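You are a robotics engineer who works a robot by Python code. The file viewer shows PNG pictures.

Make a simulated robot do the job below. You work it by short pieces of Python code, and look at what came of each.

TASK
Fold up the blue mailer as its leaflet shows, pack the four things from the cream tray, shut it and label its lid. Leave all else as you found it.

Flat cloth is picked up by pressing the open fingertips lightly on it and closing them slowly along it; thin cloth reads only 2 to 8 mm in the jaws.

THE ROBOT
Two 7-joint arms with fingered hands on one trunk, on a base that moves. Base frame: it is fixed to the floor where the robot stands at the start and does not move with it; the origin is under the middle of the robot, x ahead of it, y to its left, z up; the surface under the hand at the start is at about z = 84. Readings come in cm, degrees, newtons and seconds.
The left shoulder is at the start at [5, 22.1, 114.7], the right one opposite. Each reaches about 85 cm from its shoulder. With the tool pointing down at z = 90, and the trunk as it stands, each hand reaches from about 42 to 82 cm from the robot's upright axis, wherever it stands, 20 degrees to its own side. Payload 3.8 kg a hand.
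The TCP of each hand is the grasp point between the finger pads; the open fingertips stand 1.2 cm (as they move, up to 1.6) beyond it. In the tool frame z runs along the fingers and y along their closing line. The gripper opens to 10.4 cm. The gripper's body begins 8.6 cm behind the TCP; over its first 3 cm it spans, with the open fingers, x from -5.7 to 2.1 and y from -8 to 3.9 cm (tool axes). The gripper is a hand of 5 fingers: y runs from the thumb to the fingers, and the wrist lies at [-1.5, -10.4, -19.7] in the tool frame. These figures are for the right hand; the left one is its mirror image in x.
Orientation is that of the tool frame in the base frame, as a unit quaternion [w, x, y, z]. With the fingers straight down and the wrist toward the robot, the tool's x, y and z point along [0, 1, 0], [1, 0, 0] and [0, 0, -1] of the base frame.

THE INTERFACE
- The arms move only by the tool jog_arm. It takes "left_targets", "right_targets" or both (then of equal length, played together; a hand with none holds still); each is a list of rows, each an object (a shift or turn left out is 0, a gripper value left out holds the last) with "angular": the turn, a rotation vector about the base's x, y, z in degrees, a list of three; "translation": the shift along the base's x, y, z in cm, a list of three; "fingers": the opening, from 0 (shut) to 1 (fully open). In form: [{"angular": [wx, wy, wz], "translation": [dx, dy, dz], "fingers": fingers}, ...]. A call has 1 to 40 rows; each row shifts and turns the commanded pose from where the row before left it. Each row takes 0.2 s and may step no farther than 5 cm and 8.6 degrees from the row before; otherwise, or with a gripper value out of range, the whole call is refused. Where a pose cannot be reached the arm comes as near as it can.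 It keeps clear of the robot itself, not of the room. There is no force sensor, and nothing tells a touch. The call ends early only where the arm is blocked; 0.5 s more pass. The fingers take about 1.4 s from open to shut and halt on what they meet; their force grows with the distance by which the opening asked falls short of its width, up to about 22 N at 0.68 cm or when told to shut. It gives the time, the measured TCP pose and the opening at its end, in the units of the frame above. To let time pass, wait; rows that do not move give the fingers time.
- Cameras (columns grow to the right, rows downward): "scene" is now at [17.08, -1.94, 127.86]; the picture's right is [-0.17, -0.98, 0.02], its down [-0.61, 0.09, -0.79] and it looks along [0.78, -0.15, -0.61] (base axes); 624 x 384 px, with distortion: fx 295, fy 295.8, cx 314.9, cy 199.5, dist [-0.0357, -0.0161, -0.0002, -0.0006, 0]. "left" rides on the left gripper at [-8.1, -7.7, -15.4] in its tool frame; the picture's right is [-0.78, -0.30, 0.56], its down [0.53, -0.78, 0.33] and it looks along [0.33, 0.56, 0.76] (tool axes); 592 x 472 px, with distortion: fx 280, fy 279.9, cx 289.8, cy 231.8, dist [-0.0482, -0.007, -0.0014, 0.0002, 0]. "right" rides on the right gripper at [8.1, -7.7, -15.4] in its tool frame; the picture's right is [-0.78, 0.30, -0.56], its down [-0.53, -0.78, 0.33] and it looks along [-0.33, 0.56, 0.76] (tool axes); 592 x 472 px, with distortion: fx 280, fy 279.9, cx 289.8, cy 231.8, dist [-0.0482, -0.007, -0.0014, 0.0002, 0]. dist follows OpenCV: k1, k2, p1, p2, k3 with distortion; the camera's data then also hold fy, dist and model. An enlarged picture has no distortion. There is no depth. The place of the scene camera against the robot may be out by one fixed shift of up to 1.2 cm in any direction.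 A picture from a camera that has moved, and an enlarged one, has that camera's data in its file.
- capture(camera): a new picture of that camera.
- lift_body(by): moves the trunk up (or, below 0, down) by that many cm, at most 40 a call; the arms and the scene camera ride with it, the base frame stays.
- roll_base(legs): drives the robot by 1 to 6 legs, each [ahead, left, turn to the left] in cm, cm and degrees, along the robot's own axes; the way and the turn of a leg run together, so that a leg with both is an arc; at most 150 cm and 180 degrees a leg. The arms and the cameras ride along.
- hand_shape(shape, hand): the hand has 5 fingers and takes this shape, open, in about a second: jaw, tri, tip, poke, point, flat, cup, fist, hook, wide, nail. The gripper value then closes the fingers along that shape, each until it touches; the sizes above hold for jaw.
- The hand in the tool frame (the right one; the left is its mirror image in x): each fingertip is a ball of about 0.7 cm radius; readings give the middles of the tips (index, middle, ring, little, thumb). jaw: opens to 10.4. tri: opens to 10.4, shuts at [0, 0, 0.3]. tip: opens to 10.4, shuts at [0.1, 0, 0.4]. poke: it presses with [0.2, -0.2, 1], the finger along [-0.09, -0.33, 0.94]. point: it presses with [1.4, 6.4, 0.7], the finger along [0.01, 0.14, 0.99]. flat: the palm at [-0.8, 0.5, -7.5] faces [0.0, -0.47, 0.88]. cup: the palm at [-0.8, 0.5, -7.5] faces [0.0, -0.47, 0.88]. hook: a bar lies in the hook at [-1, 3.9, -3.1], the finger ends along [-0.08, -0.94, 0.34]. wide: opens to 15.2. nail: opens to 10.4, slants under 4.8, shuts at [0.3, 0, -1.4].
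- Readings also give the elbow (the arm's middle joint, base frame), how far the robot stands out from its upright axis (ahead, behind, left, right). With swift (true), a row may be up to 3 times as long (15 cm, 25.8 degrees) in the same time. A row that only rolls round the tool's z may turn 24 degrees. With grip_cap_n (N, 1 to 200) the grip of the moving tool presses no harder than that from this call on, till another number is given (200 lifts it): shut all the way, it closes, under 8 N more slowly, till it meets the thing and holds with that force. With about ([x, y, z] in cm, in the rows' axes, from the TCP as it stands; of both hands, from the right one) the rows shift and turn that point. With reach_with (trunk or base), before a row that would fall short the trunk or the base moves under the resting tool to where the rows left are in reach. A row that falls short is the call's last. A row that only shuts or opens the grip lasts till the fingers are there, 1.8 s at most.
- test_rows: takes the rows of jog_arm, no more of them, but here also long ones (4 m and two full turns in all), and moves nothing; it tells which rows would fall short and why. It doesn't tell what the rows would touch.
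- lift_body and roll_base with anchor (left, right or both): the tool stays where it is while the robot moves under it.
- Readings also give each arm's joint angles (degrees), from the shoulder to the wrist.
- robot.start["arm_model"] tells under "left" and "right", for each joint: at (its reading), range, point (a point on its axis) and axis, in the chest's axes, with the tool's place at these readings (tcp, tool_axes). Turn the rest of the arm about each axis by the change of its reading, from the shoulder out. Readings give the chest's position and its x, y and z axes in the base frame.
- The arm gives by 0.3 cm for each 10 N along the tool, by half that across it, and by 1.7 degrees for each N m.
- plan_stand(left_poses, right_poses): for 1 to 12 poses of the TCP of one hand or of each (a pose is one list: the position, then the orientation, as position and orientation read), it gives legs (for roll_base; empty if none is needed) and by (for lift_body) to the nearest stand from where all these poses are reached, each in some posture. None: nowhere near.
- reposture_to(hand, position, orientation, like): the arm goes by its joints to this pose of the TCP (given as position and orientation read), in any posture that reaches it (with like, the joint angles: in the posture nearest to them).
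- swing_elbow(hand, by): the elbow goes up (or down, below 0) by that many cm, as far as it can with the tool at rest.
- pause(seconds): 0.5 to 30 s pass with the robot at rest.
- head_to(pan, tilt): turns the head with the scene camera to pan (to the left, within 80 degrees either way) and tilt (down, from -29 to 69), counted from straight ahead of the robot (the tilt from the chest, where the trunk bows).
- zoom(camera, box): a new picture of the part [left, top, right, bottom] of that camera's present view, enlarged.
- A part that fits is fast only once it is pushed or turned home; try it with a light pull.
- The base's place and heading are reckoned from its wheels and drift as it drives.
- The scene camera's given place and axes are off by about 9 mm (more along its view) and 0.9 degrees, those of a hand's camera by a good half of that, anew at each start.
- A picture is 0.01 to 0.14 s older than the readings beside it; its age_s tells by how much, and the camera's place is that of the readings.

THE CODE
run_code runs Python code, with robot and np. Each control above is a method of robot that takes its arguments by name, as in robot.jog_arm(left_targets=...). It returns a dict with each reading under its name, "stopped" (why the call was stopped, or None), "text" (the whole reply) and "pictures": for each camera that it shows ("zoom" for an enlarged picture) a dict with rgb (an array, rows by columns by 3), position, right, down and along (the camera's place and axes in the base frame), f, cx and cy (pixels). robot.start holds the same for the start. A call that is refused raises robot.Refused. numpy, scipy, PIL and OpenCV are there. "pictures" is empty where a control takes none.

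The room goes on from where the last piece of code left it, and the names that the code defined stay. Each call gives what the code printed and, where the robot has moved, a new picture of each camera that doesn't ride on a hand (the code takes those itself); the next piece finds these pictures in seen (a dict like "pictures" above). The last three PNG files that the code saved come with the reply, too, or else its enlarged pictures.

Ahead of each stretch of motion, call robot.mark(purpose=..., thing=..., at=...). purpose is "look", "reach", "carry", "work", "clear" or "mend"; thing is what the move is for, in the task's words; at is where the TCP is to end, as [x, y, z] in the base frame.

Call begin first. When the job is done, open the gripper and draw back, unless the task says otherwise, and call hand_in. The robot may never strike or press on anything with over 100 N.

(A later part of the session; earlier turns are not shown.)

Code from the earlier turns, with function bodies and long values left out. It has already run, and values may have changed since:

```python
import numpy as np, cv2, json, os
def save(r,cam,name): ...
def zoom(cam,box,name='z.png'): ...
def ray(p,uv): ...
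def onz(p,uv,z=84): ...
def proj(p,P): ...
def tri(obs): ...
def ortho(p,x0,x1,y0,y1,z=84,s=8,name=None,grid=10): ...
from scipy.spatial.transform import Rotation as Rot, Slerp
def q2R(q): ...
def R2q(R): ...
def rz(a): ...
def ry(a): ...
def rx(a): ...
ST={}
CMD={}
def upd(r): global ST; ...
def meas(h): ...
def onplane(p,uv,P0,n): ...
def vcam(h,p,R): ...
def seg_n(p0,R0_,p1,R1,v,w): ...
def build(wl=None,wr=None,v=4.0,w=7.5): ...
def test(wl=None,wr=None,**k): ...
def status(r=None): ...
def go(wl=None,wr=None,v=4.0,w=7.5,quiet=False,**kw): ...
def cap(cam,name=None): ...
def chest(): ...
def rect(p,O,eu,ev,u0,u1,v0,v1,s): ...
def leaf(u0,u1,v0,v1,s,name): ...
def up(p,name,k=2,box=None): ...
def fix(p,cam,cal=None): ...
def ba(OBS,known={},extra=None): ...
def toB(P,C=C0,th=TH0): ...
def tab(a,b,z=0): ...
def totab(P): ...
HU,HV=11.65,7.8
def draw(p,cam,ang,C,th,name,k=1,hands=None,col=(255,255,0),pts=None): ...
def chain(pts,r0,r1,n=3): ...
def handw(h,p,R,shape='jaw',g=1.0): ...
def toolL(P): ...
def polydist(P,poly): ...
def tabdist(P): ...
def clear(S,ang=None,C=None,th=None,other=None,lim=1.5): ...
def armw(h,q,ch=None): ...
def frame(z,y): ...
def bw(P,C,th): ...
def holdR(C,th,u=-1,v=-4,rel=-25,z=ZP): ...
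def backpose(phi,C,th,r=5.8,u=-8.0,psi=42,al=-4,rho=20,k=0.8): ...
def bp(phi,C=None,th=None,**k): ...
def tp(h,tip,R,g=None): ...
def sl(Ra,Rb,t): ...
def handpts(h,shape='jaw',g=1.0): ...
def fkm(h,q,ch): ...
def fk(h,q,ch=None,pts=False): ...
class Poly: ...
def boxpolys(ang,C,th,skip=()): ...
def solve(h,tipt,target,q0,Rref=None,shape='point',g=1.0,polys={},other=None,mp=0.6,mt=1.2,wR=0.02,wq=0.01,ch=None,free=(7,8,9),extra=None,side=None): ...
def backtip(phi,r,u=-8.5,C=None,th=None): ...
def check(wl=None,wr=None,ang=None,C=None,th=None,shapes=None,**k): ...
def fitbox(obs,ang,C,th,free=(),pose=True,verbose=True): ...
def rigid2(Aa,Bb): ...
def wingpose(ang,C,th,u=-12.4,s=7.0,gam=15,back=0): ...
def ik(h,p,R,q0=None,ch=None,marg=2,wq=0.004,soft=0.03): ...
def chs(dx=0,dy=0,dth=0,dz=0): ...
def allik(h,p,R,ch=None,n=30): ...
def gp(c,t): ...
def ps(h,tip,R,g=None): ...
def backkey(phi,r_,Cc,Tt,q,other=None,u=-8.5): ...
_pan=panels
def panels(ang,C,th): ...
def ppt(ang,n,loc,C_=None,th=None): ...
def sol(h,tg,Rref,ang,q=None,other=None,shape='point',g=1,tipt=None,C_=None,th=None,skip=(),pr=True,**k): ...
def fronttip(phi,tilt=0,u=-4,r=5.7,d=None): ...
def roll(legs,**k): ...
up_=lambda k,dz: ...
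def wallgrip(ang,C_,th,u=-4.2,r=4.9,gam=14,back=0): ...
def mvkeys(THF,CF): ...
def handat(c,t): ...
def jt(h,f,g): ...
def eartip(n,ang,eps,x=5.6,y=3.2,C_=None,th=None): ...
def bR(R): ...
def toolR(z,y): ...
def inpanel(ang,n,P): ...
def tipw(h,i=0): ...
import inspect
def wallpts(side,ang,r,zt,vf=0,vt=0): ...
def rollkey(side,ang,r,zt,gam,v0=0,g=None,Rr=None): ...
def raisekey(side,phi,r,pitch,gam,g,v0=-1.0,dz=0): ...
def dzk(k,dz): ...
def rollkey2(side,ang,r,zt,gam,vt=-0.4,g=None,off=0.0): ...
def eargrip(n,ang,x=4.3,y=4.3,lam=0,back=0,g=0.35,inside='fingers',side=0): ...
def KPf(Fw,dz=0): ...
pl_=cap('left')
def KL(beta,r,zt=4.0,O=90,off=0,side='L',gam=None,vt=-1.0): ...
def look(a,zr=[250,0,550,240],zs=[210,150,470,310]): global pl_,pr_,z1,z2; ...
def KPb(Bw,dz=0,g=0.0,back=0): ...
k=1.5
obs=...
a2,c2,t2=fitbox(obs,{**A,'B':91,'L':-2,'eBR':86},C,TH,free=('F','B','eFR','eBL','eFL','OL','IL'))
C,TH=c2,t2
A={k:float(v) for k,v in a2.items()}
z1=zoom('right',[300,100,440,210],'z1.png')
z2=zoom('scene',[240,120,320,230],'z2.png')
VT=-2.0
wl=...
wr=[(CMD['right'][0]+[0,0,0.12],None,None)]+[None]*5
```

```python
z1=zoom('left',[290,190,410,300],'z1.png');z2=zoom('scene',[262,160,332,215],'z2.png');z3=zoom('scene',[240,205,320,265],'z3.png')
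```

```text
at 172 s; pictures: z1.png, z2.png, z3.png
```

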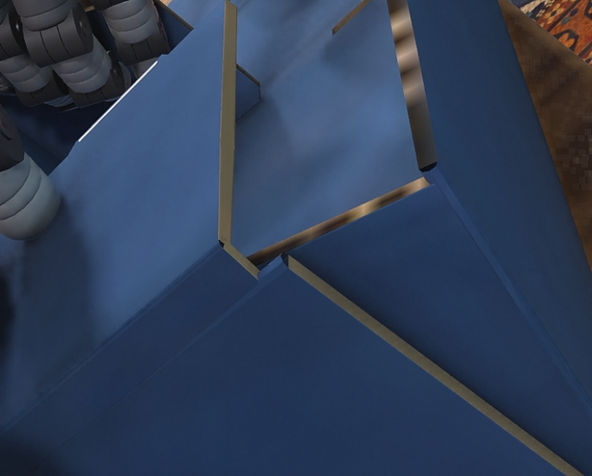

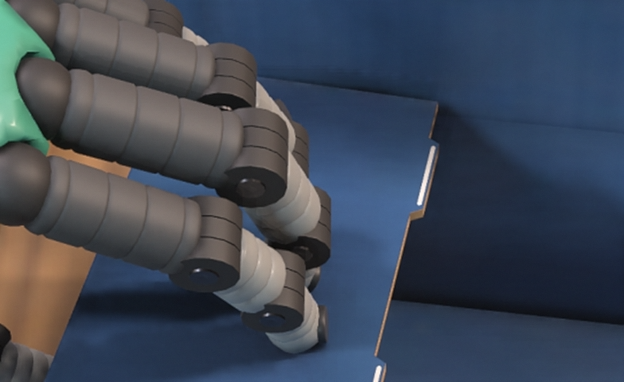

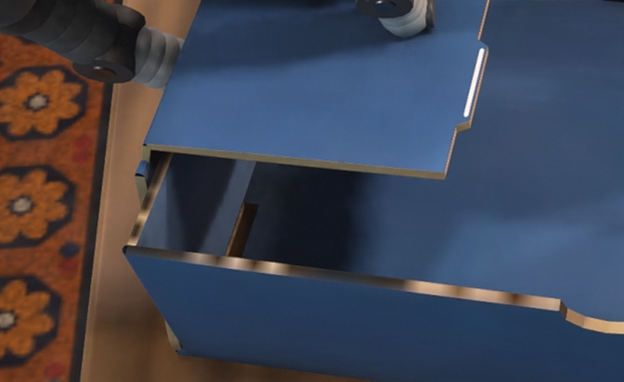

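```python
udir=rz(TH).apply([1,0,0]);vdir=rz(TH).apply([0,1,0])
pm,Rm=meas('right');hinge=bw([0,7.8,0],C,TH);Q=Rot.from_rotvec(udir*-4.8,degrees=True)
kR=(hinge+Q.apply(pm-hinge),Q*CMD['right'][1],0.0);print(toB(pm,C,TH),toB(kR[0],C,TH))
wl=[KL(88,5.1,4.0,90,vt=VT)+(2,),None,None]+[KL(b,r,zt,90,vt=VT) for b,r,zt in [(99,5.0,4.0),(110,5.0,3.9),(120,4.9,3.8)]]
wr=[None,kR+(2,),(None,None,None,1),None,None,None]
robot.mark(purpose='work',thing='left inner wall of the blue mailer',at=[float(x) for x in wl[-1][0]])
go(wl,wr,v=1.2,w=5)
print('idx',toB(tipw('left',0),C,TH).round(2),'thumb',toB(tipw('left',4),C,TH).round(2),ST['left_fingertips'],CMD['left'][2])
A['B']=89
look({**A,'OL':90,'SL':40,'IL':72},zr=[230,0,470,200]);z3=zoom('left',[270,190,430,330],'l.png')
```

```text
[[11.45  2.31  3.99]] [[11.45  2.66  4.44]]
left [41.   12.26 90.84] err [ 0.07 -0.13  1.09] rot err [-1.5 -0.6 -0.1] w 6.01 J [62.2, 54.7, -61.8, 94.9, -50.4, 52.5, 94.9] elb [11.52, 47.42, 104.6]
right [43.4  -9.17 88.99] err [ 0.07 -0.06  0.3 ] rot err [ 0.1 -0.3 -0.1] w 0.0 J [71.3, 54.7, -68.9, 103.8, 90.3, -52.2, -56.3] elb [12.77, -41.36, 107.1]
t 174.9 chest [-8.89, 2.95, 115.17] base [-10.07, 3.2, 0.2] stopped None
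idx [[-5.47 -2.39  8.17]] thumb [[-12.28  -1.9    4.8 ]] [[-0.49, 4.34, 0.35], [1.11, 4.11, 0.3], [2.79, 3.55, -0.08], [4.16, 3.66, -1.21], [-0.03, -3.26, 0.33]] 0.5081379800436296
at 177 s; pictures: scene, z1.png, z2.png, l.png
```

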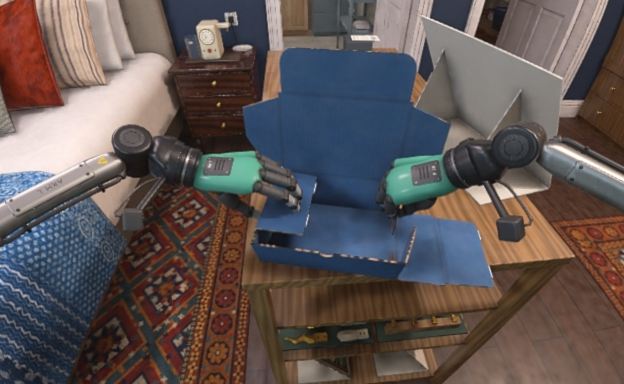

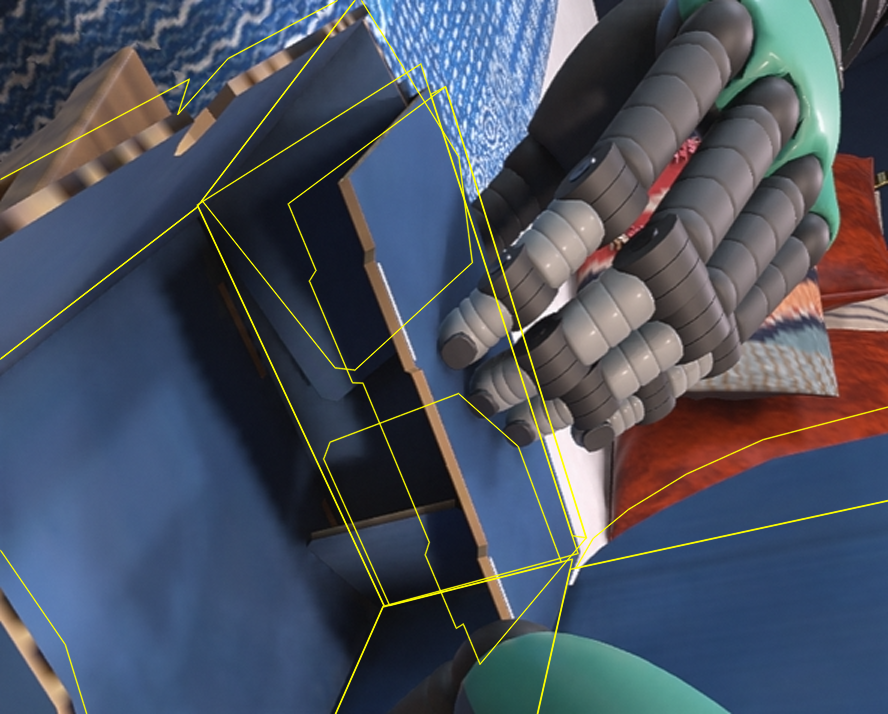

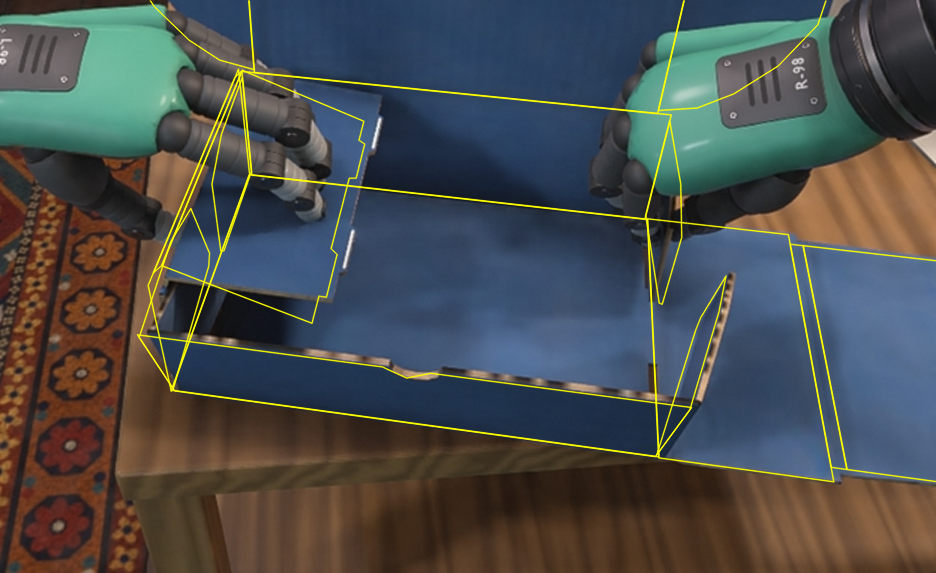

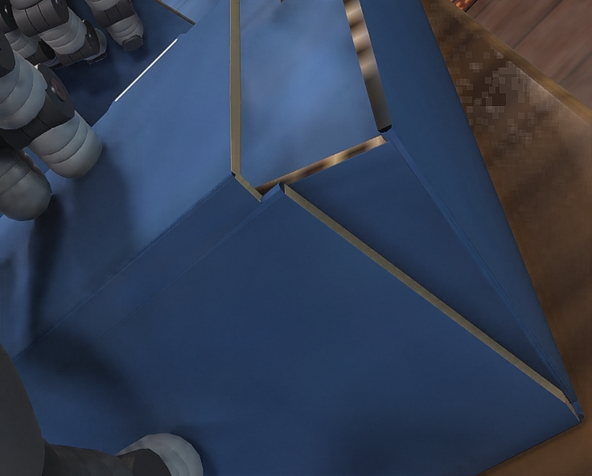

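```python
for g in (0.4,0.8):
    S=handpts('right','jaw',g);print(g,'lit',S[30:40].round(2).tolist());print('thumb',S[40:50].round(2).tolist())
# where does the inner wall rest?
k=1.5
```

```text
0.4 lit [[-4.6, 1.6, -9.2, 1.2], [-4.54, 2.15, -7.73, 1.14], [-4.49, 2.7, -6.27, 1.09], [-4.43, 3.25, -4.8, 1.03], [-4.41, 3.19, -4.21, 0.98], [-4.38, 3.13, -3.62, 0.92], [-4.36, 3.06, -3.02, 0.87], [-4.34, 2.97, -2.51, 0.81], [-4.32, 2.87, -1.99, 0.76], [-4.3, 2.78, -1.48, 0.7]]
thumb [[0.4, -2.6, -9.0, 1.7], [0.37, -2.93, -7.57, 1.59], [0.33, -3.25, -6.13, 1.48], [0.3, -3.58, -4.7, 1.37], [0.23, -3.53, -3.77, 1.26], [0.17, -3.47, -2.83, 1.14], [0.1, -3.42, -1.9, 1.03], [0.07, -3.23, -1.18, 0.92], [0.03, -3.03, -0.47, 0.81], [0.0, -2.84, 0.25, 0.7]]
0.8 lit [[-4.6, 1.6, -9.2, 1.2], [-4.54, 2.44, -7.79, 1.14], [-4.49, 3.28, -6.37, 1.09], [-4.43, 4.12, -4.96, 1.03], [-4.41, 4.26, -4.39, 0.98], [-4.38, 4.4, -3.82, 0.92], [-4.36, 4.55, -3.25, 0.87], [-4.34, 4.65, -2.75, 0.81], [-4.32, 4.76, -2.26, 0.76], [-4.3, 4.86, -1.76, 0.7]]
thumb [[0.4, -2.6, -9.0, 1.7], [0.37, -3.02, -7.57, 1.59], [0.33, -3.44, -6.13, 1.48], [0.3, -3.86, -4.7, 1.37], [0.23, -4.09, -3.77, 1.26], [0.17, -4.31, -2.83, 1.14], [0.1, -4.54, -1.9, 1.03], [0.07, -4.65, -1.18, 0.92], [0.03, -4.77, -0.47, 0.81], [0.0, -4.88, 0.25, 0.7]]
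at 177 s; pictures: none, as the robot has not moved
```

```python
GW=10.4/15.2
def hpw(h,g):
    if g<=GW: return handpts(h,'jaw',g/GW)
    t=(g-GW)/(1-GW);return (1-t)*handpts(h,'jaw',1.0)+t*handpts(h,'wide',1.0)
def hww(h,p,R,g): S=hpw(h,g);return np.c_[R.apply(S[:,:3])+p,S[:,3]]
def along(S,d):
    """point and radius on a digit chain (10 spheres), d cm behind the tip"""
    L=np.r_[0,np.cumsum(np.linalg.norm(np.diff(S[::-1,:3],axis=0),axis=1))];return np.array([np.interp(d,L,S[::-1,i]) for i in range(4)])
def qkey(Pt,Pl,pitch,dl=1.6,g=None):
    """box-frame targets: thumb tip centre Pt, little finger axis point Pl"""
    Pt,Pl=np.array(Pt,float),np.array(Pl,float);D=np.linalg.norm(Pl-Pt)
    def pts(g): S=hpw('right',g);return S[49,:3],along(S[30:40],dl)[:3]
    gs=np.linspace(0.4,1,61);ds=[np.linalg.norm(np.subtract(*pts(x))) for x in gs];gg=float(np.interp(D,ds,gs)) if g is None else g
    a,b=pts(gg);e=(b-a)/np.linalg.norm(b-a);E=(Pl-Pt)/D
    R0,_=Rot.align_vectors([E,[-1,0,0]],[e,[0,0,1]],weights=[np.inf,1])
    best=min(np.linspace(-50,50,401),key=lambda t:abs(np.degrees(np.arcsin(-(Rot.from_rotvec(E*t,degrees=True)*R0).apply([0,0,1])[2]))-pitch))
    Rb=Rot.from_rotvec(E*best,degrees=True)*R0
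    return (bw(Pl-Rb.apply(b),C,TH),rz(TH)*Rb,gg)
print([ (round(g,2),round(float(np.linalg.norm(hpw('right',g)[49,:3]-along(hpw('right',g)[30:40],1.6)[:3])),1)) for g in (0.68,0.8,0.9,1.0)])
def earpt(n,ang,x,y): 
    s={'eFL':1,'eFR':-1,'eBL':-1,'eBR':1}[n];return toB(ppt(ang,n,[-s*y,x,-0.125]),C,TH)[0]
LHW=np.vstack([handw('left',*meas('left'),'jaw',0.6),armw('left',np.array(ST['left_joint angles']))])
AQ={**A,'F':73,'eFR':75,'eBR':73,'OL':90,'SL':35,'IL':52,'eBL':95,'eFL':95}
q=None
for Bw,Fw,Pt in[(68,73,[10.4,-8.9,9.3]),(78,73,[10.3,-10.2,8.9]),(87,73,[10.2,-11.3,8.0]),(88,73,[10.0,-11.1,5.8]),(88,88,[10.0,-8.95,5.8])]:
    a={**AQ,'B':Bw,'F':Fw};P=earpt('eBR',a,4.5,7.0)+[0,0,0.85]
    k=qkey(Pt,P,12);q,e1,e2=ik('right',k[0],k[1],q);W=np.vstack([hww('right',*k),armw('right',q)])
    print(Bw,Fw,P.round(1),toB(k[0],C,TH).round(1),round(k[2],2),(rz(-TH)*k[1]).as_matrix()[:,2].round(2),(rz(-TH)*k[1]).as_matrix()[:,1].round(2),q.round(0),round(e1,2),'thumb',toB(W[49,:3],C,TH).round(1),'\n    ',clear(W,a,C,TH,LHW,lim=2.5))
```

```text
[(0.68, 12.5), (0.8, 13.7), (0.9, 14.8), (1.0, 15.9)]
68 73 [12.9  6.5  8.9] [[ 8.2 -1.2 10.9]] 0.97 [-0.98 -0.07 -0.21] [-0.11  0.97  0.22] [ 22.  57. -34. 112. 145. -15. -18.] 0.0 thumb [[10.4 -8.9  9.3]] 
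     F:1.7(thumb9) eFR:1.4(thumb5) eBR:-0.2(lit6)
78 73 [12.9  5.1  8.6] [[ 8.2 -2.5 10.5]] 0.96 [-0.98 -0.06 -0.21] [-0.11  0.97  0.22] [ 18.  58. -32. 115. 145. -14. -20.] 0.0 thumb [[ 10.3 -10.2   8.9]] 
     F:0.9(thumb9) eFR:1.3(thumb6) eBR:-0.2(lit6)
87 73 [12.9  3.9  8.1] [[ 8.2 -3.7  9.8]] 0.96 [-0.98 -0.05 -0.21] [-0.1   0.96  0.25] [ 12.  56. -28. 116. 145. -14. -24.] 0.0 thumb [[ 10.2 -11.3   8. ]] 
     F:0.4(thumb7) eFR:0.8(thumb7) eBR:-0.2(lit6)
88 73 [12.9  3.8  8. ] [[ 8.2 -3.9  8.7]] 0.95 [-0.98 -0.01 -0.21] [-0.09  0.92  0.39] [  6.  47. -21. 113. 143. -20. -36.] 0.0 thumb [[ 10.  -11.1   5.8]] 
     F:-1.1(thumb6) eFR:-1.1(thumb6) eBR:-0.2(lit6)
88 88 [12.9  3.8  8. ] [[ 9.2 -3.3  8.6]] 0.75 [-0.98 -0.02 -0.21] [-0.11  0.89  0.44] [  6.  45. -18. 110. 144. -26. -40.] 0.0 thumb [[10.  -8.9  5.8]] 
     F:-0.8(thumb7) eFR:-0.9(thumb6) eBR:-0.2(lit6)
at 177 s; pictures: none, as the robot has not moved
```

```python
def qkey2(Pt,Pl,pitch,dt=2.4,dl=1.6,dg=0):
    Pt,Pl=np.array(Pt,float),np.array(Pl,float);D=np.linalg.norm(Pl-Pt)
    def pts(g): S=handpts('right','jaw',g);return along(S[40:50],dt)[:3],along(S[30:40],dl)[:3]
    gs=np.linspace(0.1,1,91);ds=[np.linalg.norm(np.subtract(*pts(x))) for x in gs];gg=float(np.interp(D,ds,gs))
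    a,b=pts(gg);e=(b-a)/np.linalg.norm(b-a);E=(Pl-Pt)/D
    R0,_=Rot.align_vectors([E,[-1,0,0]],[e,[0,0,1]],weights=[np.inf,1])
    best=min(np.linspace(-50,50,201),key=lambda t:abs(np.degrees(np.arcsin(-(Rot.from_rotvec(E*t,degrees=True)*R0).apply([0,0,1])[2]))-pitch))
    Rb=Rot.from_rotvec(E*best,degrees=True)*R0
    return (bw((Pl+Pt)/2-Rb.apply((a+b)/2),C,TH),rz(TH)*Rb,gg+dg)
def KQ(Fw,Bw,x=4.5,dz=0,pitch=14,dg=0,pr=False,e=(75,73)):
    a={**AQ,'B':Bw,'F':Fw,'eFR':e[0],'eBR':e[1]}
    k=qkey2(earpt('eFR',a,x,7.0)+[0,0,1.05+dz],earpt('eBR',a,x,7.0)+[0,0,0.9+dz],pitch,dg=dg)
    if pr:
        global q
        q,e1,e2=ik('right',k[0],k[1],q);W=np.vstack([handw('right',k[0],k[1],'jaw',k[2]),armw('right',q)])
        print(Fw,Bw,toB(k[0],C,TH).round(1),round(k[2],2),(rz(-TH)*k[1]).as_matrix()[:,2].round(2),(rz(-TH)*k[1]).as_matrix()[:,1].round(2),q.round(0),round(e1,2),'\n    ',clear(W,a,C,TH,LHW,lim=2.5))
    return k
q=None
for Fw,Bw in[(73,70),(78,76),(83,82),(88,88)]: KQ(Fw,Bw,pr=True)
kq0=KQ(73,70,dz=2.0);R0=CMD['right'][1];p0=CMD['right'][0]
print('rot',np.degrees((kq0[1]*R0.inv()).magnitude()))
wr=[(p0+[0,0,0.5],R0,0.25,3),(bw([13.2,2.2,8.5],C,TH),sl(R0,kq0[1],0.12),0.35),(bw([13.5,1.2,12.5],C,TH),sl(R0,kq0[1],0.35),0.55),(bw([12,0.3,13.6],C,TH),sl(R0,kq0[1],0.7),0.85),kq0]
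check(None,wr,{**AQ,'B':72},C,TH,lim=1.5)
test(None,wr+[KQ(f,b) for f,b in[(73,70),(78,76),(83,82),(88,88)]])
```

```text
73 70 [[ 9.9 -1.  10.2]] 1.0 [-0.96 -0.11 -0.24] [-0.19  0.92  0.35] [ 18.  53. -27. 106. 146. -27. -30.] 0.0 
     eFR:-0.2(thumb6) eBR:-0.2(lit6)
78 76 [[ 9.9 -1.1 10. ]] 0.84 [-0.96 -0.11 -0.24] [-0.2   0.9   0.39] [ 17.  51. -26. 105. 146. -29. -33.] 0.0 
     eFR:-0.2(thumb6) eBR:-0.1(lit6)
83 82 [[ 9.9 -1.2  9.7]] 0.58 [-0.97 -0.11 -0.24] [-0.21  0.87  0.46] [ 16.  48. -23. 103. 146. -33. -39.] 0.0 
     eFR:-0.2(thumb6) eBR:-0.1(lit6)
88 88 [[10.1 -1.3  9.3]] 0.32 [-0.96 -0.11 -0.25] [-0.23  0.81  0.54] [ 16.  45. -22. 100. 146. -38. -45.] 0.0 
     eFR:-0.1(thumb6) eBR:-0.1(lit6)
rot 109.7813483158926
0 right [43.3 -9.1 88.9]  eBR:-0.9(thumb7)
1 right [43.3 -9.1 89. ]  eBR:-0.8(thumb8)
2 right [43.3 -9.1 89.2]  eBR:-0.8(thumb9)
3 right [ 43. -10.  91.]  eBR:0.1(thumb9)
4 right [ 42.7 -10.8  92.8]  eBR:1.4(thumb9)
17 right [40.3 -8.1 97. ]  eFR:1.4(thumb9)
19 right [39.9 -7.2 96.5] [ 22.  57. -31. 109. 153. -24. -32.] 
24 rows: every row is in reach
right fingertips at the last pose, as now bent (base frame): [[39.6, -6.9, 94.4], [40.6, -7.4, 92.9], [41.3, -8.1, 91.6], [42.2, -9.5, 90.8], [39.0, -7.3, 93.3]]
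at 179 s; pictures: scene
```

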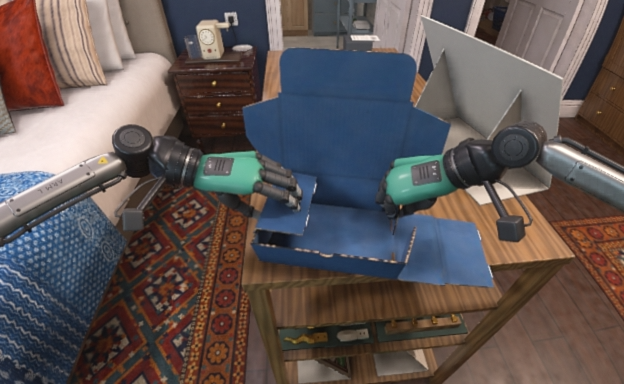

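```python
wr=[None,(p0+[0,0,0.5],R0,0.25,3),(bw([13.2,2.2,8.5],C,TH),sl(R0,kq0[1],0.12),0.35),(bw([13.5,1.2,12.5],C,TH),sl(R0,kq0[1],0.35),0.55),(bw([12,0.3,13.6],C,TH),sl(R0,kq0[1],0.7),0.85),kq0]
wl=[KL(88,5.3,4.0,90,vt=VT)+(3,),None,None,None,None,None]
robot.mark(purpose='mend',thing='both right ears of the blue mailer (to hold both long walls upright)',at=[float(x) for x in KQ(88,88)[0]])
go(wl,wr)
print(ST['right_fingertips'])
A.update({'B':70,'eBR':72,'OL':91,'SL':33,'IL':52})
look(A,zr=[0,0,592,472]);z3=zoom('left',[220,60,440,240],'l.png');draw(z3,'left',A,C,TH,'l.png',k=1.5)
```

```text
left [40.97 12.13 91.31] err [ 0.07 -0.15  0.06] rot err [ 0.  -0.4  0.1] w 7.12 J [50.2, 54.7, -53.3, 93.6, -36.0, 50.4, 79.8] elb [8.96, 47.42, 102.05]
right [39.91 -7.44 96.55] err [ 0.04 -0.26  0.09] rot err [-0.2  0.4 -0.2] w 9.59 J [20.4, 56.0, -28.0, 108.6, 147.6, -25.2, -27.7] elb [1.36, -42.69, 98.21]
t 184.3 chest [-8.85, 2.98, 115.3] base [-10.08, 3.19, 0.2] stopped None
[[0.59, 5.89, 0.3], [-1.11, 5.91, 0.42], [-2.76, 6.0, -0.01], [-4.3, 5.81, -1.94], [0.01, -5.95, 0.16]]
at 185 s; pictures: scene, z1.png, z2.png, l.png
```

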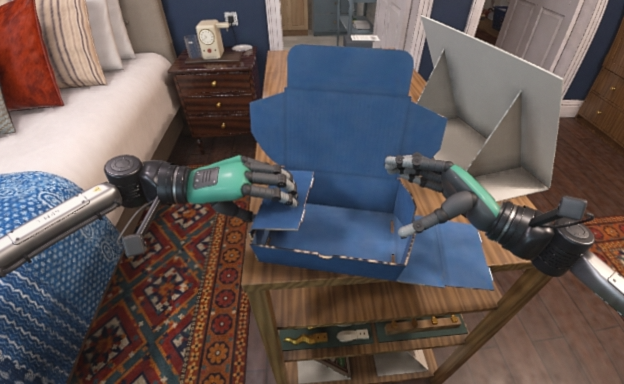

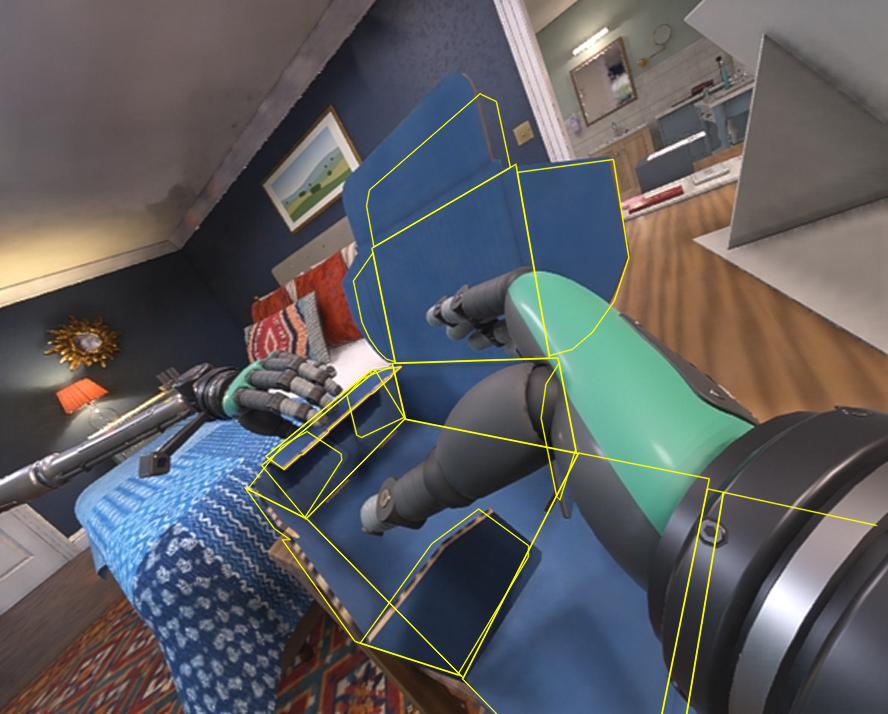

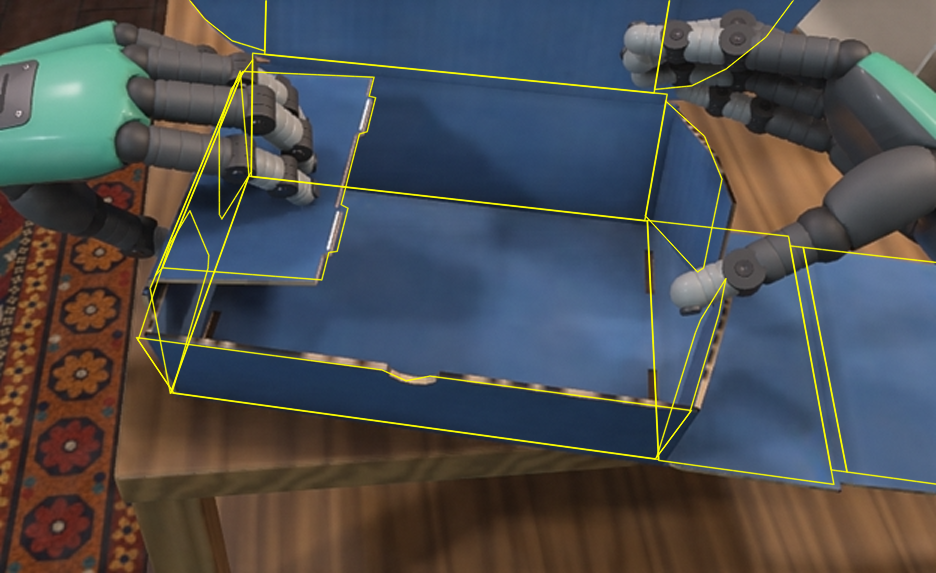

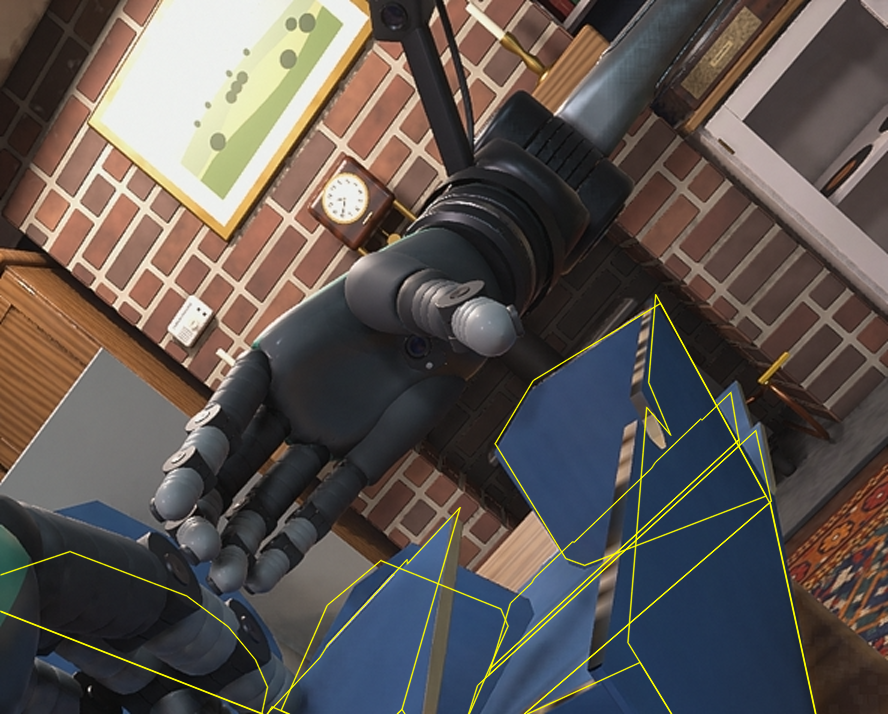

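```python
k=1.5
obs=[('scene',z2,[(n,i,(u/k,v/k)) for n,i,(u,v) in [('F',6,(697,407)),('F',2,(148,333)),('bot',1,(665,460)),('bot',3,(258,180)),('OR',2,(840,487)),('eBR',3,(730,200)),('B',3,(262,62)),('B',2,(674,101))]]),
     ('right',z1,[(n,i,(u/k,v/k)) for n,i,(u,v) in [('bot',3,(410,420)),('bot',1,(464,682)),('F',6,(366,643)),('eFR',3,(487,511)),('eFR',2,(540,552)),('eBR',2,(568,517))]])]
a2,c2,t2=fitbox(obs,A,C,TH,free=('F','B','eFR','eBR'))
Wm=handw('right',*meas('right'),'jaw',1.0)[30:50]
draw(z2,'scene',a2,c2,t2,'z2.png',k=1.5,hands=Wm);draw(z3,'left',a2,c2,t2,'l.png',k=1.5,hands=Wm)
```

```text
C [41.94  2.13 84.25] th -96.7 {'B': np.float64(77.5), 'L': -2.0, 'F': np.float64(73.9), 'eBR': np.float64(71.0), 'eFR': np.float64(73.4), 'eBL': 90.9, 'eFL': 92.0, 'OL': 91, 'SL': 33, 'IL': 52} res [ 0.1  0.  -0.1 -0.1  0.1  0.  -0.1 -0.3  0.1 -0.   0.1  0.2 -0.3 -0.2  0.2  0.  -0.4 -0.3  0.2  0.1 -0.3 -0.1  0.1  0.1 -0.1 -0.  -0.  -0.2]
at 185 s; pictures: z2.png, l.png
```

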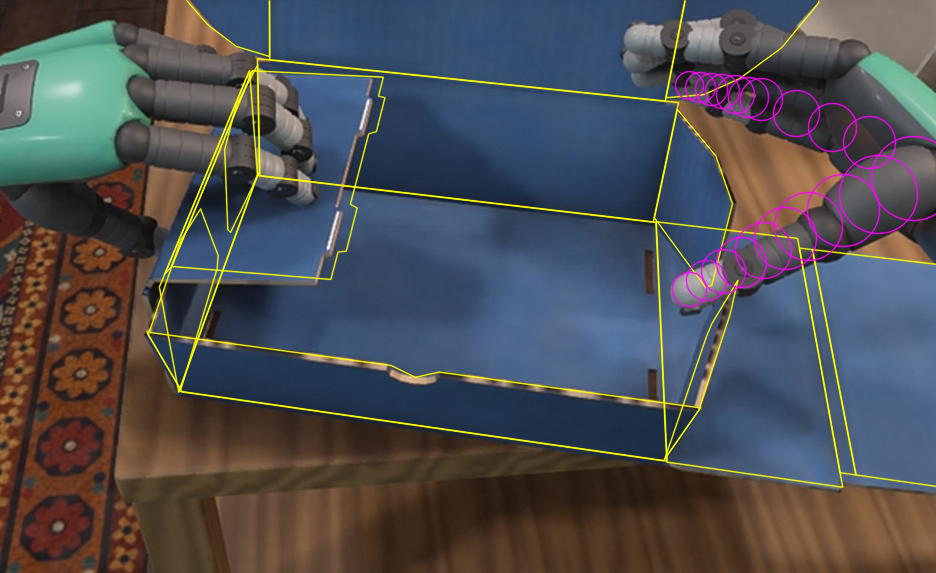

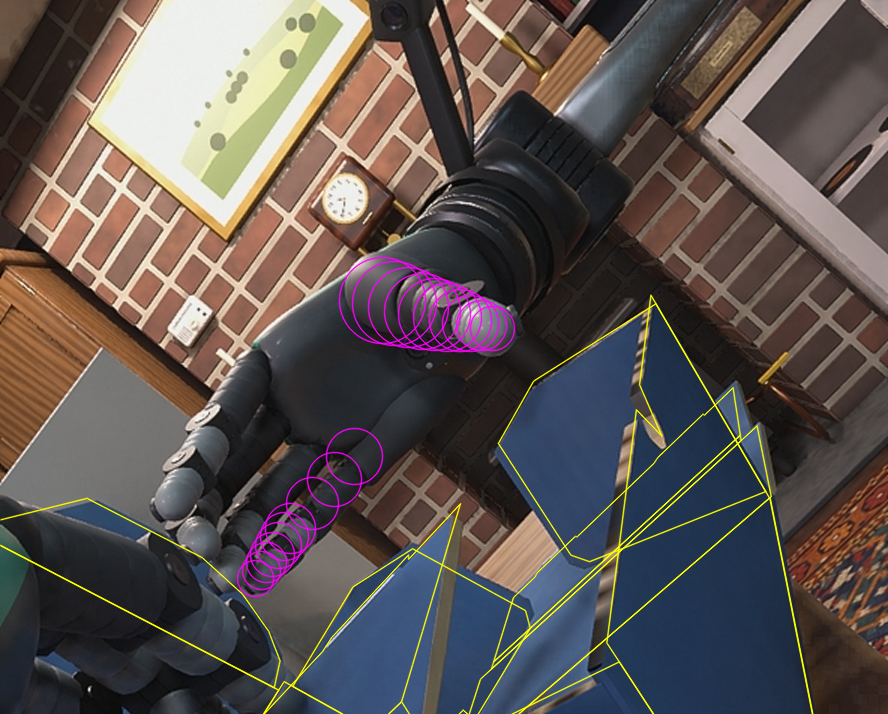

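```python
C,TH=c2,t2;A={k:float(v) for k,v in a2.items()}
pm,Rm=meas('right');S2=fix(z2,'scene');S3=fix(z3,'left')
for nm,u2,u3 in[('lit DIP',(715,100),(281,556)),('lit PIP',(752,108),(306,520)),('lit MCP',(822,134),(348,472)),('thumb IP',(744,273),(462,312)),('thumb tip',(690,291),(490,330))]:
    X,e=tri([(S2,np.array(u2)/1.5),(S3,np.array(u3)/1.5)]);print(nm,Rm.inv().apply(X-pm).round(2),e)
z4=zoom('scene',[380,145,480,245],'z4.png')
```

```text
lit DIP [-4.45  4.91 -2.95] [0.01, 0.01]
lit PIP [-4.17  3.84 -4.47] [0.18, 0.18]
lit MCP [-4.29  1.99 -7.22] [0.2, 0.2]
thumb IP [ 0.25 -5.43 -1.93] [0.17, 0.17]
thumb tip [-0.06 -5.89  0.23] [0.08, 0.08]
at 185 s; pictures: z4.png
```

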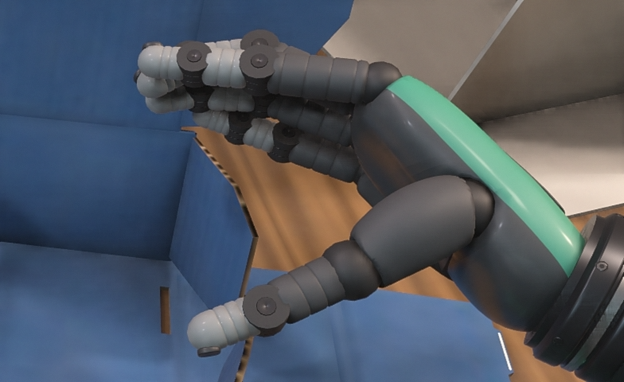

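```python
AQ=dict(A)
def KQ(Fw,Bw,x=4.2,dz=0,pitch=14,dg=0,e=(73.5,71.5),of=0.9,ob=1.05):
    a={**AQ,'B':Bw,'F':Fw,'eFR':e[0],'eBR':e[1]}
    return qkey2(earpt('eFR',a,x,7.03)+[0,0,of+dz],earpt('eBR',a,x,7.03)+[0,0.3,ob+dz],pitch,dt=2.6,dl=1.8,dg=dg)
wr=[KQ(74,77,dz=0.1)+(2,)]+[KQ(f,b)+(2,) for f,b in[(79,81),(84,85),(88,88)]]
for k in wr: print(toB(k[0],C,TH).round(1),round(k[2],2))
robot.mark(purpose='work',thing='both right ears of the blue mailer (long walls upright)',at=[float(x) for x in wr[-1][0]])
go(None,wr)
print(ST['right_fingertips'])
A.update({'B':88,'F':88})
look(A,zr=[0,0,592,472]);z3=zoom('left',[220,60,440,240],'l.png');draw(z3,'left',A,C,TH,'l.png',k=1.5)
```

```text
[[ 9.8 -1.3 10.1]] 1.0
[[ 9.7 -1.2  9.7]] 0.88
[[ 9.7 -1.2  9.5]] 0.67
[[ 9.8 -1.2  9.3]] 0.49
left [40.99 12.13 91.3 ] err [ 0.09 -0.15  0.05] rot err [ 0.  -0.4  0.1] w 7.1 J [50.3, 54.7, -53.3, 93.6, -36.0, 50.4, 79.8] elb [9.18, 47.4, 102.01]
right [39.7  -7.55 93.65] err [ 0.05 -0.08  0.13] rot err [0.1 0.2 0.1] w 5.57 J [13.7, 43.1, -18.2, 101.7, 141.0, -37.4, -39.3] elb [-0.0, -38.44, 93.1]
t 186.6 chest [-8.82, 2.98, 115.27] base [-10.08, 3.19, 0.2] stopped None
[[0.6, 3.53, 0.33], [-1.16, 3.6, 0.36], [-2.82, 3.59, 0.11], [-4.35, 5.02, -1.5], [0.04, -3.29, 0.29]]
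at 187 s; pictures: scene, z1.png, z2.png, l.png
```

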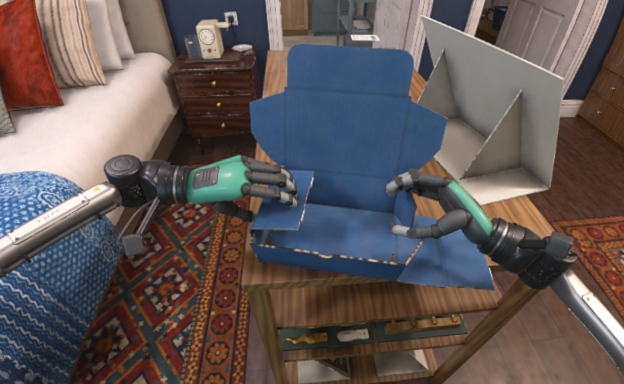

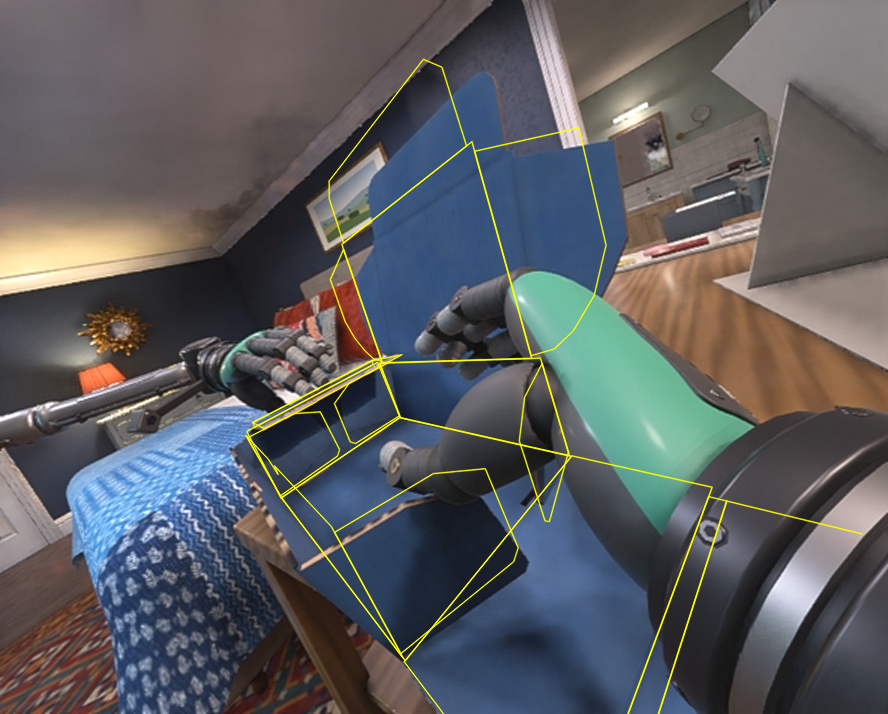

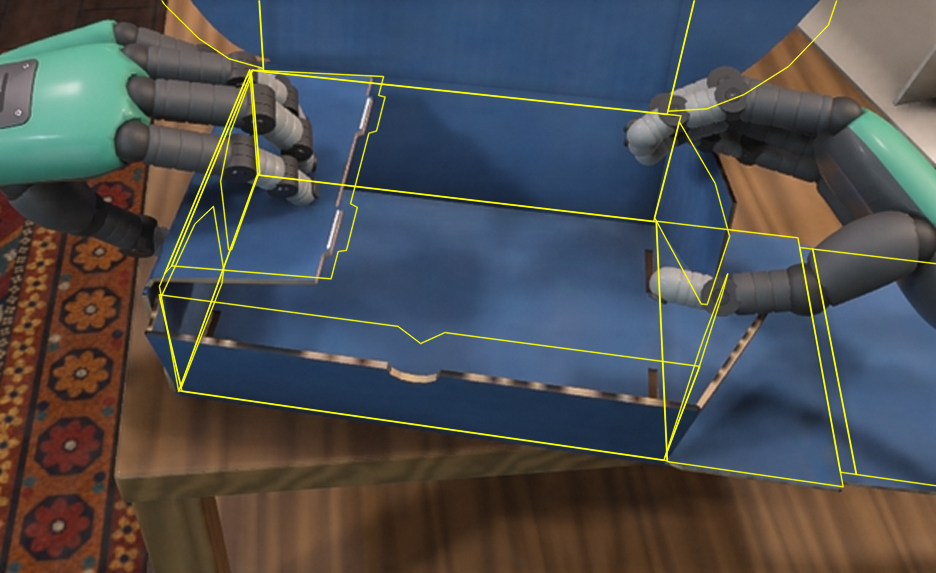

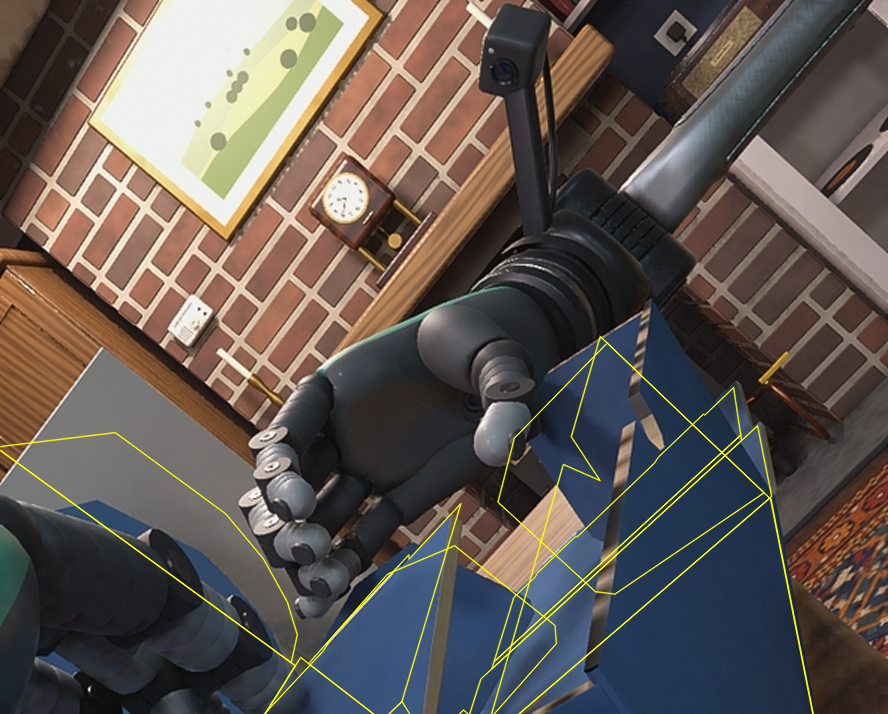

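```python
A.update({'B':77,'F':74,'eFR':56})
zl=zoom('left',[290,200,410,300],'z1.png');zs=zoom('scene',[240,205,300,255],'z2.png');zr=zoom('right',[145,215,285,340],'z3.png')
```

```text
at 187 s; pictures: z1.png, z2.png, z3.png
```

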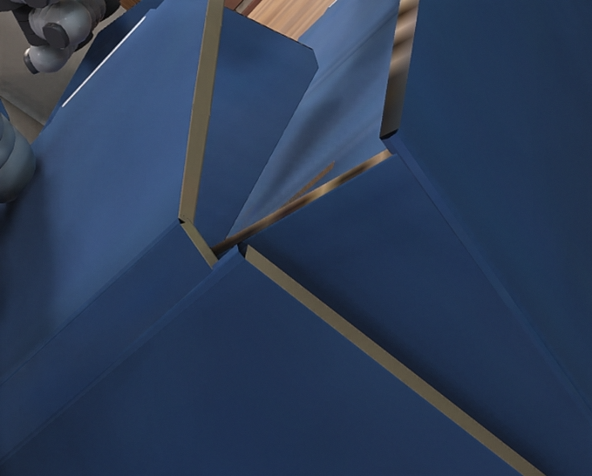

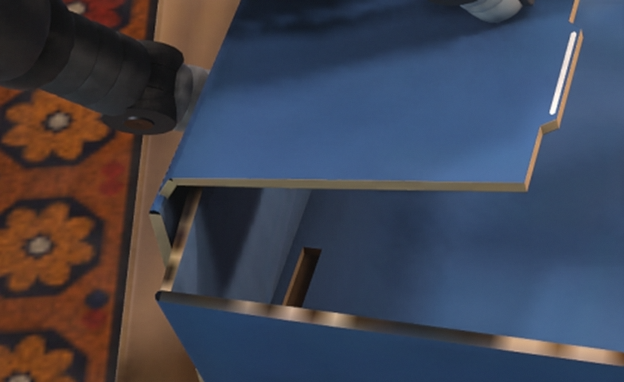

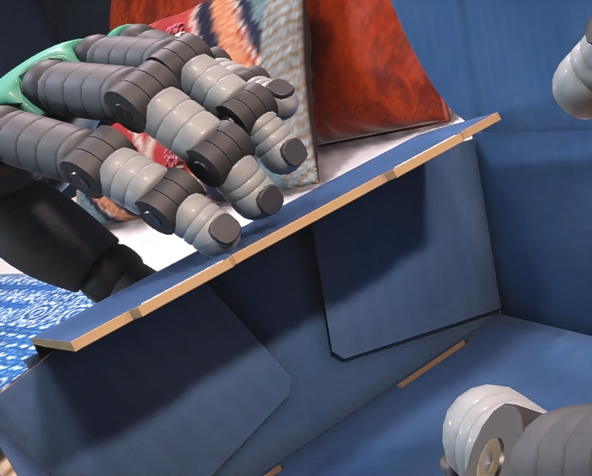

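```python
SL_,SS_,SR_=fix(zl,'left'),fix(zs,'scene'),fix(zr,'right')
def T(nm,*o):
    X,e=tri(list(o));print(nm,toB(X,C,TH).round(2),e)
T('outer top, outer face',(SL_,(244,254)),(SS_,(150,212)))
T('outer top, inner face',(SL_,(249,245)),(SS_,(161,213)))
T('inner start top',(SL_,(178,218)),(SS_,(172,179)),(SR_,(31,338)))
T('inner start bottom',(SL_,(192,220)),(SS_,(177,186)))
T('F top-left inner',(SL_,(381,137)),(SS_,(162,292)))
T('ear top start',(SL_,(390,153)),(SS_,(166,286)))
T('inner far front top',(SS_,(526,183)),(SR_,(73,343)))
T('inner far front bottom',(SS_,(528,191)),(SR_,(76,351)))
# planes
def onv(p,uv,v): return toB(onplane(p,uv,bw([0,v,0],C,TH),rz(TH).apply([0,1,0])),C,TH).round(2)
def onu(p,uv,u): return toB(onplane(p,uv,bw([u,0,0],C,TH),rz(TH).apply([1,0,0])),C,TH).round(2)
print('spine edge on v=-7.3', onv(SL_,[(213,267),(219,259),(181,224),(189,222),(178,218),(192,220)],-7.3))
print('ears on u=-11.4', onu(SR_,[(292,378),(288,398),(207,285),(313,224),(331,353),(343,361),(499,312),(473,140)],-11.4))
```

```text
outer top, outer face [[-12.35  -7.88   7.31]] [0.11, 0.11]
outer top, inner face [[-12.12  -7.86   7.28]] [0.1, 0.1]
inner start top [[-11.93  -7.44   7.96]] [0.11, 0.15, 0.04]
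inner start bottom [[-11.84  -7.5    7.8 ]] [0.13, 0.13]
F top-left inner [[-11.56  -9.55   7.04]] [0.15, 0.15]
ear top start [[-11.55  -9.4    6.9 ]] [0.06, 0.06]
inner far front top [[-4.65 -7.17  8.79]] [0.06, 0.06]
inner far front bottom [[-4.61 -7.19  8.58]] [0.06, 0.06]
spine edge on v=-7.3 [[-12.17  -7.3    7.43]
 [-11.97  -7.3    7.39]
 [-11.91  -7.3    7.95]
 [-11.78  -7.3    7.87]
 [-11.86  -7.3    8.01]
 [-11.7   -7.3    7.85]]
ears on u=-11.4 [[-11.4   -0.89   2.43]
 [-11.4   -1.3    1.88]
 [-11.4   -2.13   6.88]
 [-11.4    2.04   6.98]
 [-11.4    0.71   2.44]
 [-11.4    0.99   1.93]
 [-11.4    7.49   0.09]
 [-11.4    9.36   6.87]]
at 187 s; pictures: none, as the robot has not moved
```

```python
zl2=zoom('left',[380,260,480,345],'z1.png');zs2=zoom('scene',[240,225,300,275],'z2.png')
print(HU,HV);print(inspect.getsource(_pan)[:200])
```

```text
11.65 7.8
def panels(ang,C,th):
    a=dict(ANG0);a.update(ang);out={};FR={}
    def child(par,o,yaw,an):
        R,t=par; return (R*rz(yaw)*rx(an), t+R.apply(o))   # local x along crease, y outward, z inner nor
at 187 s; pictures: z1.png, z2.png
```

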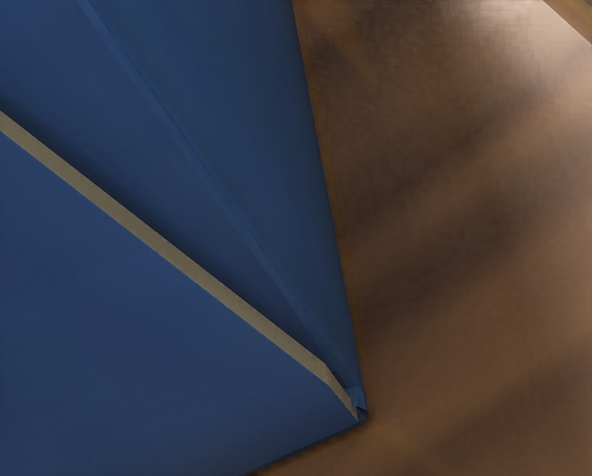

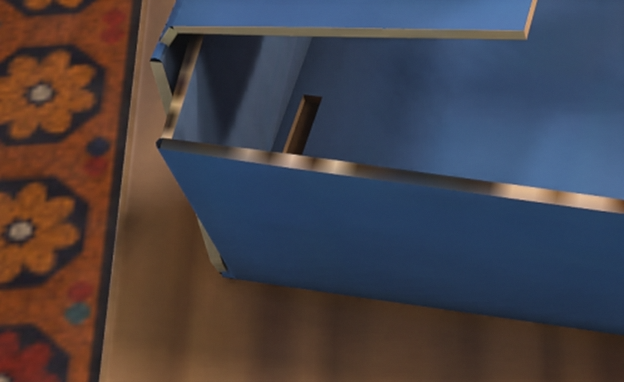

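```python
SL2,SS2=fix(zl2,'left'),fix(zs2,'scene')
T('outer foot outer face',(SL2,(357,419)),(SS2,(219,273)))
T('F foot left',(SL2,(367,409)),(SS2,(229,277)))
print('slot',toB(onz(SS2,[(305,96),(321,97)],84.25),C,TH).round(2))
src=inspect.getsource(_pan).replace('def panels(','def _pan(').replace('rc(7.85,7.8)','rc(7.85,7.4)').replace('child(O,[0,7.8,0]','child(O,[0,7.4,0]').replace('rc(7.1,0.7)','rc(7.3,0.65)').replace('child(S,[0,0.7,0]','child(S,[0,0.65,0]').replace('(-7.1,0),(7.1,0),(7.1,7.1)','(-7.3,0),(7.3,0),(7.3,7.15)').replace('(-7.1,7.1)])','(-7.3,7.15)])').replace('[s*HU,0,0]','[s*11.8,0,0]').replace('(10.1,5),(8.8,6.4),(-8.8,6.4),(-10.1,5)','(10.1,5.6),(8.8,7.1),(-8.8,7.1),(-10.1,5.6)')
exec(src)
obs=[('left',zl,[('OL',3,(249,245)),('IL',0,(192,220))]),('scene',zs,[('OL',3,(161,213)),('IL',0,(177,186)),('IL',11,(528,191))]),('right',zr,[('IL',11,(76,351)),('IL',2,(501,119))])]
a2,c2,t2=fitbox(obs,A,C,TH,free=('OL','SL','IL'),pose=False)
A={k:float(v) for k,v in a2.items()};print('idx',inpanel(A,'IL',tipw('left',0)).round(2),'thumb',inpanel(A,'OL',tipw('left',4)).round(2))
```

```text
outer foot outer face [[-11.9   -7.74  -0.14]] [0.14, 0.14]
F foot left [[-11.69  -7.75  -0.27]] [0.11, 0.11]
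slot [[-11.33  -2.71   0.  ]
 [-10.94  -2.67   0.  ]]
C [41.93  2.13 84.25] th -96.7 {'B': 77, 'L': -2.0, 'F': 74, 'eBR': 71.0, 'eFR': 56, 'eBL': 90.9, 'eFL': 92.0, 'OL': np.float64(86.8), 'SL': np.float64(49.1), 'IL': np.float64(37.9)} res [ 0.  -0.  -0.   0.  -0.1 -0.2  0.1 -0.3 -0.  -0.  -0.2  0.1  0.2 -0.1]
idx [-2.46  5.72 -1.04] thumb [-2.03  3.96 -0.96]
at 187 s; pictures: none, as the robot has not moved
```

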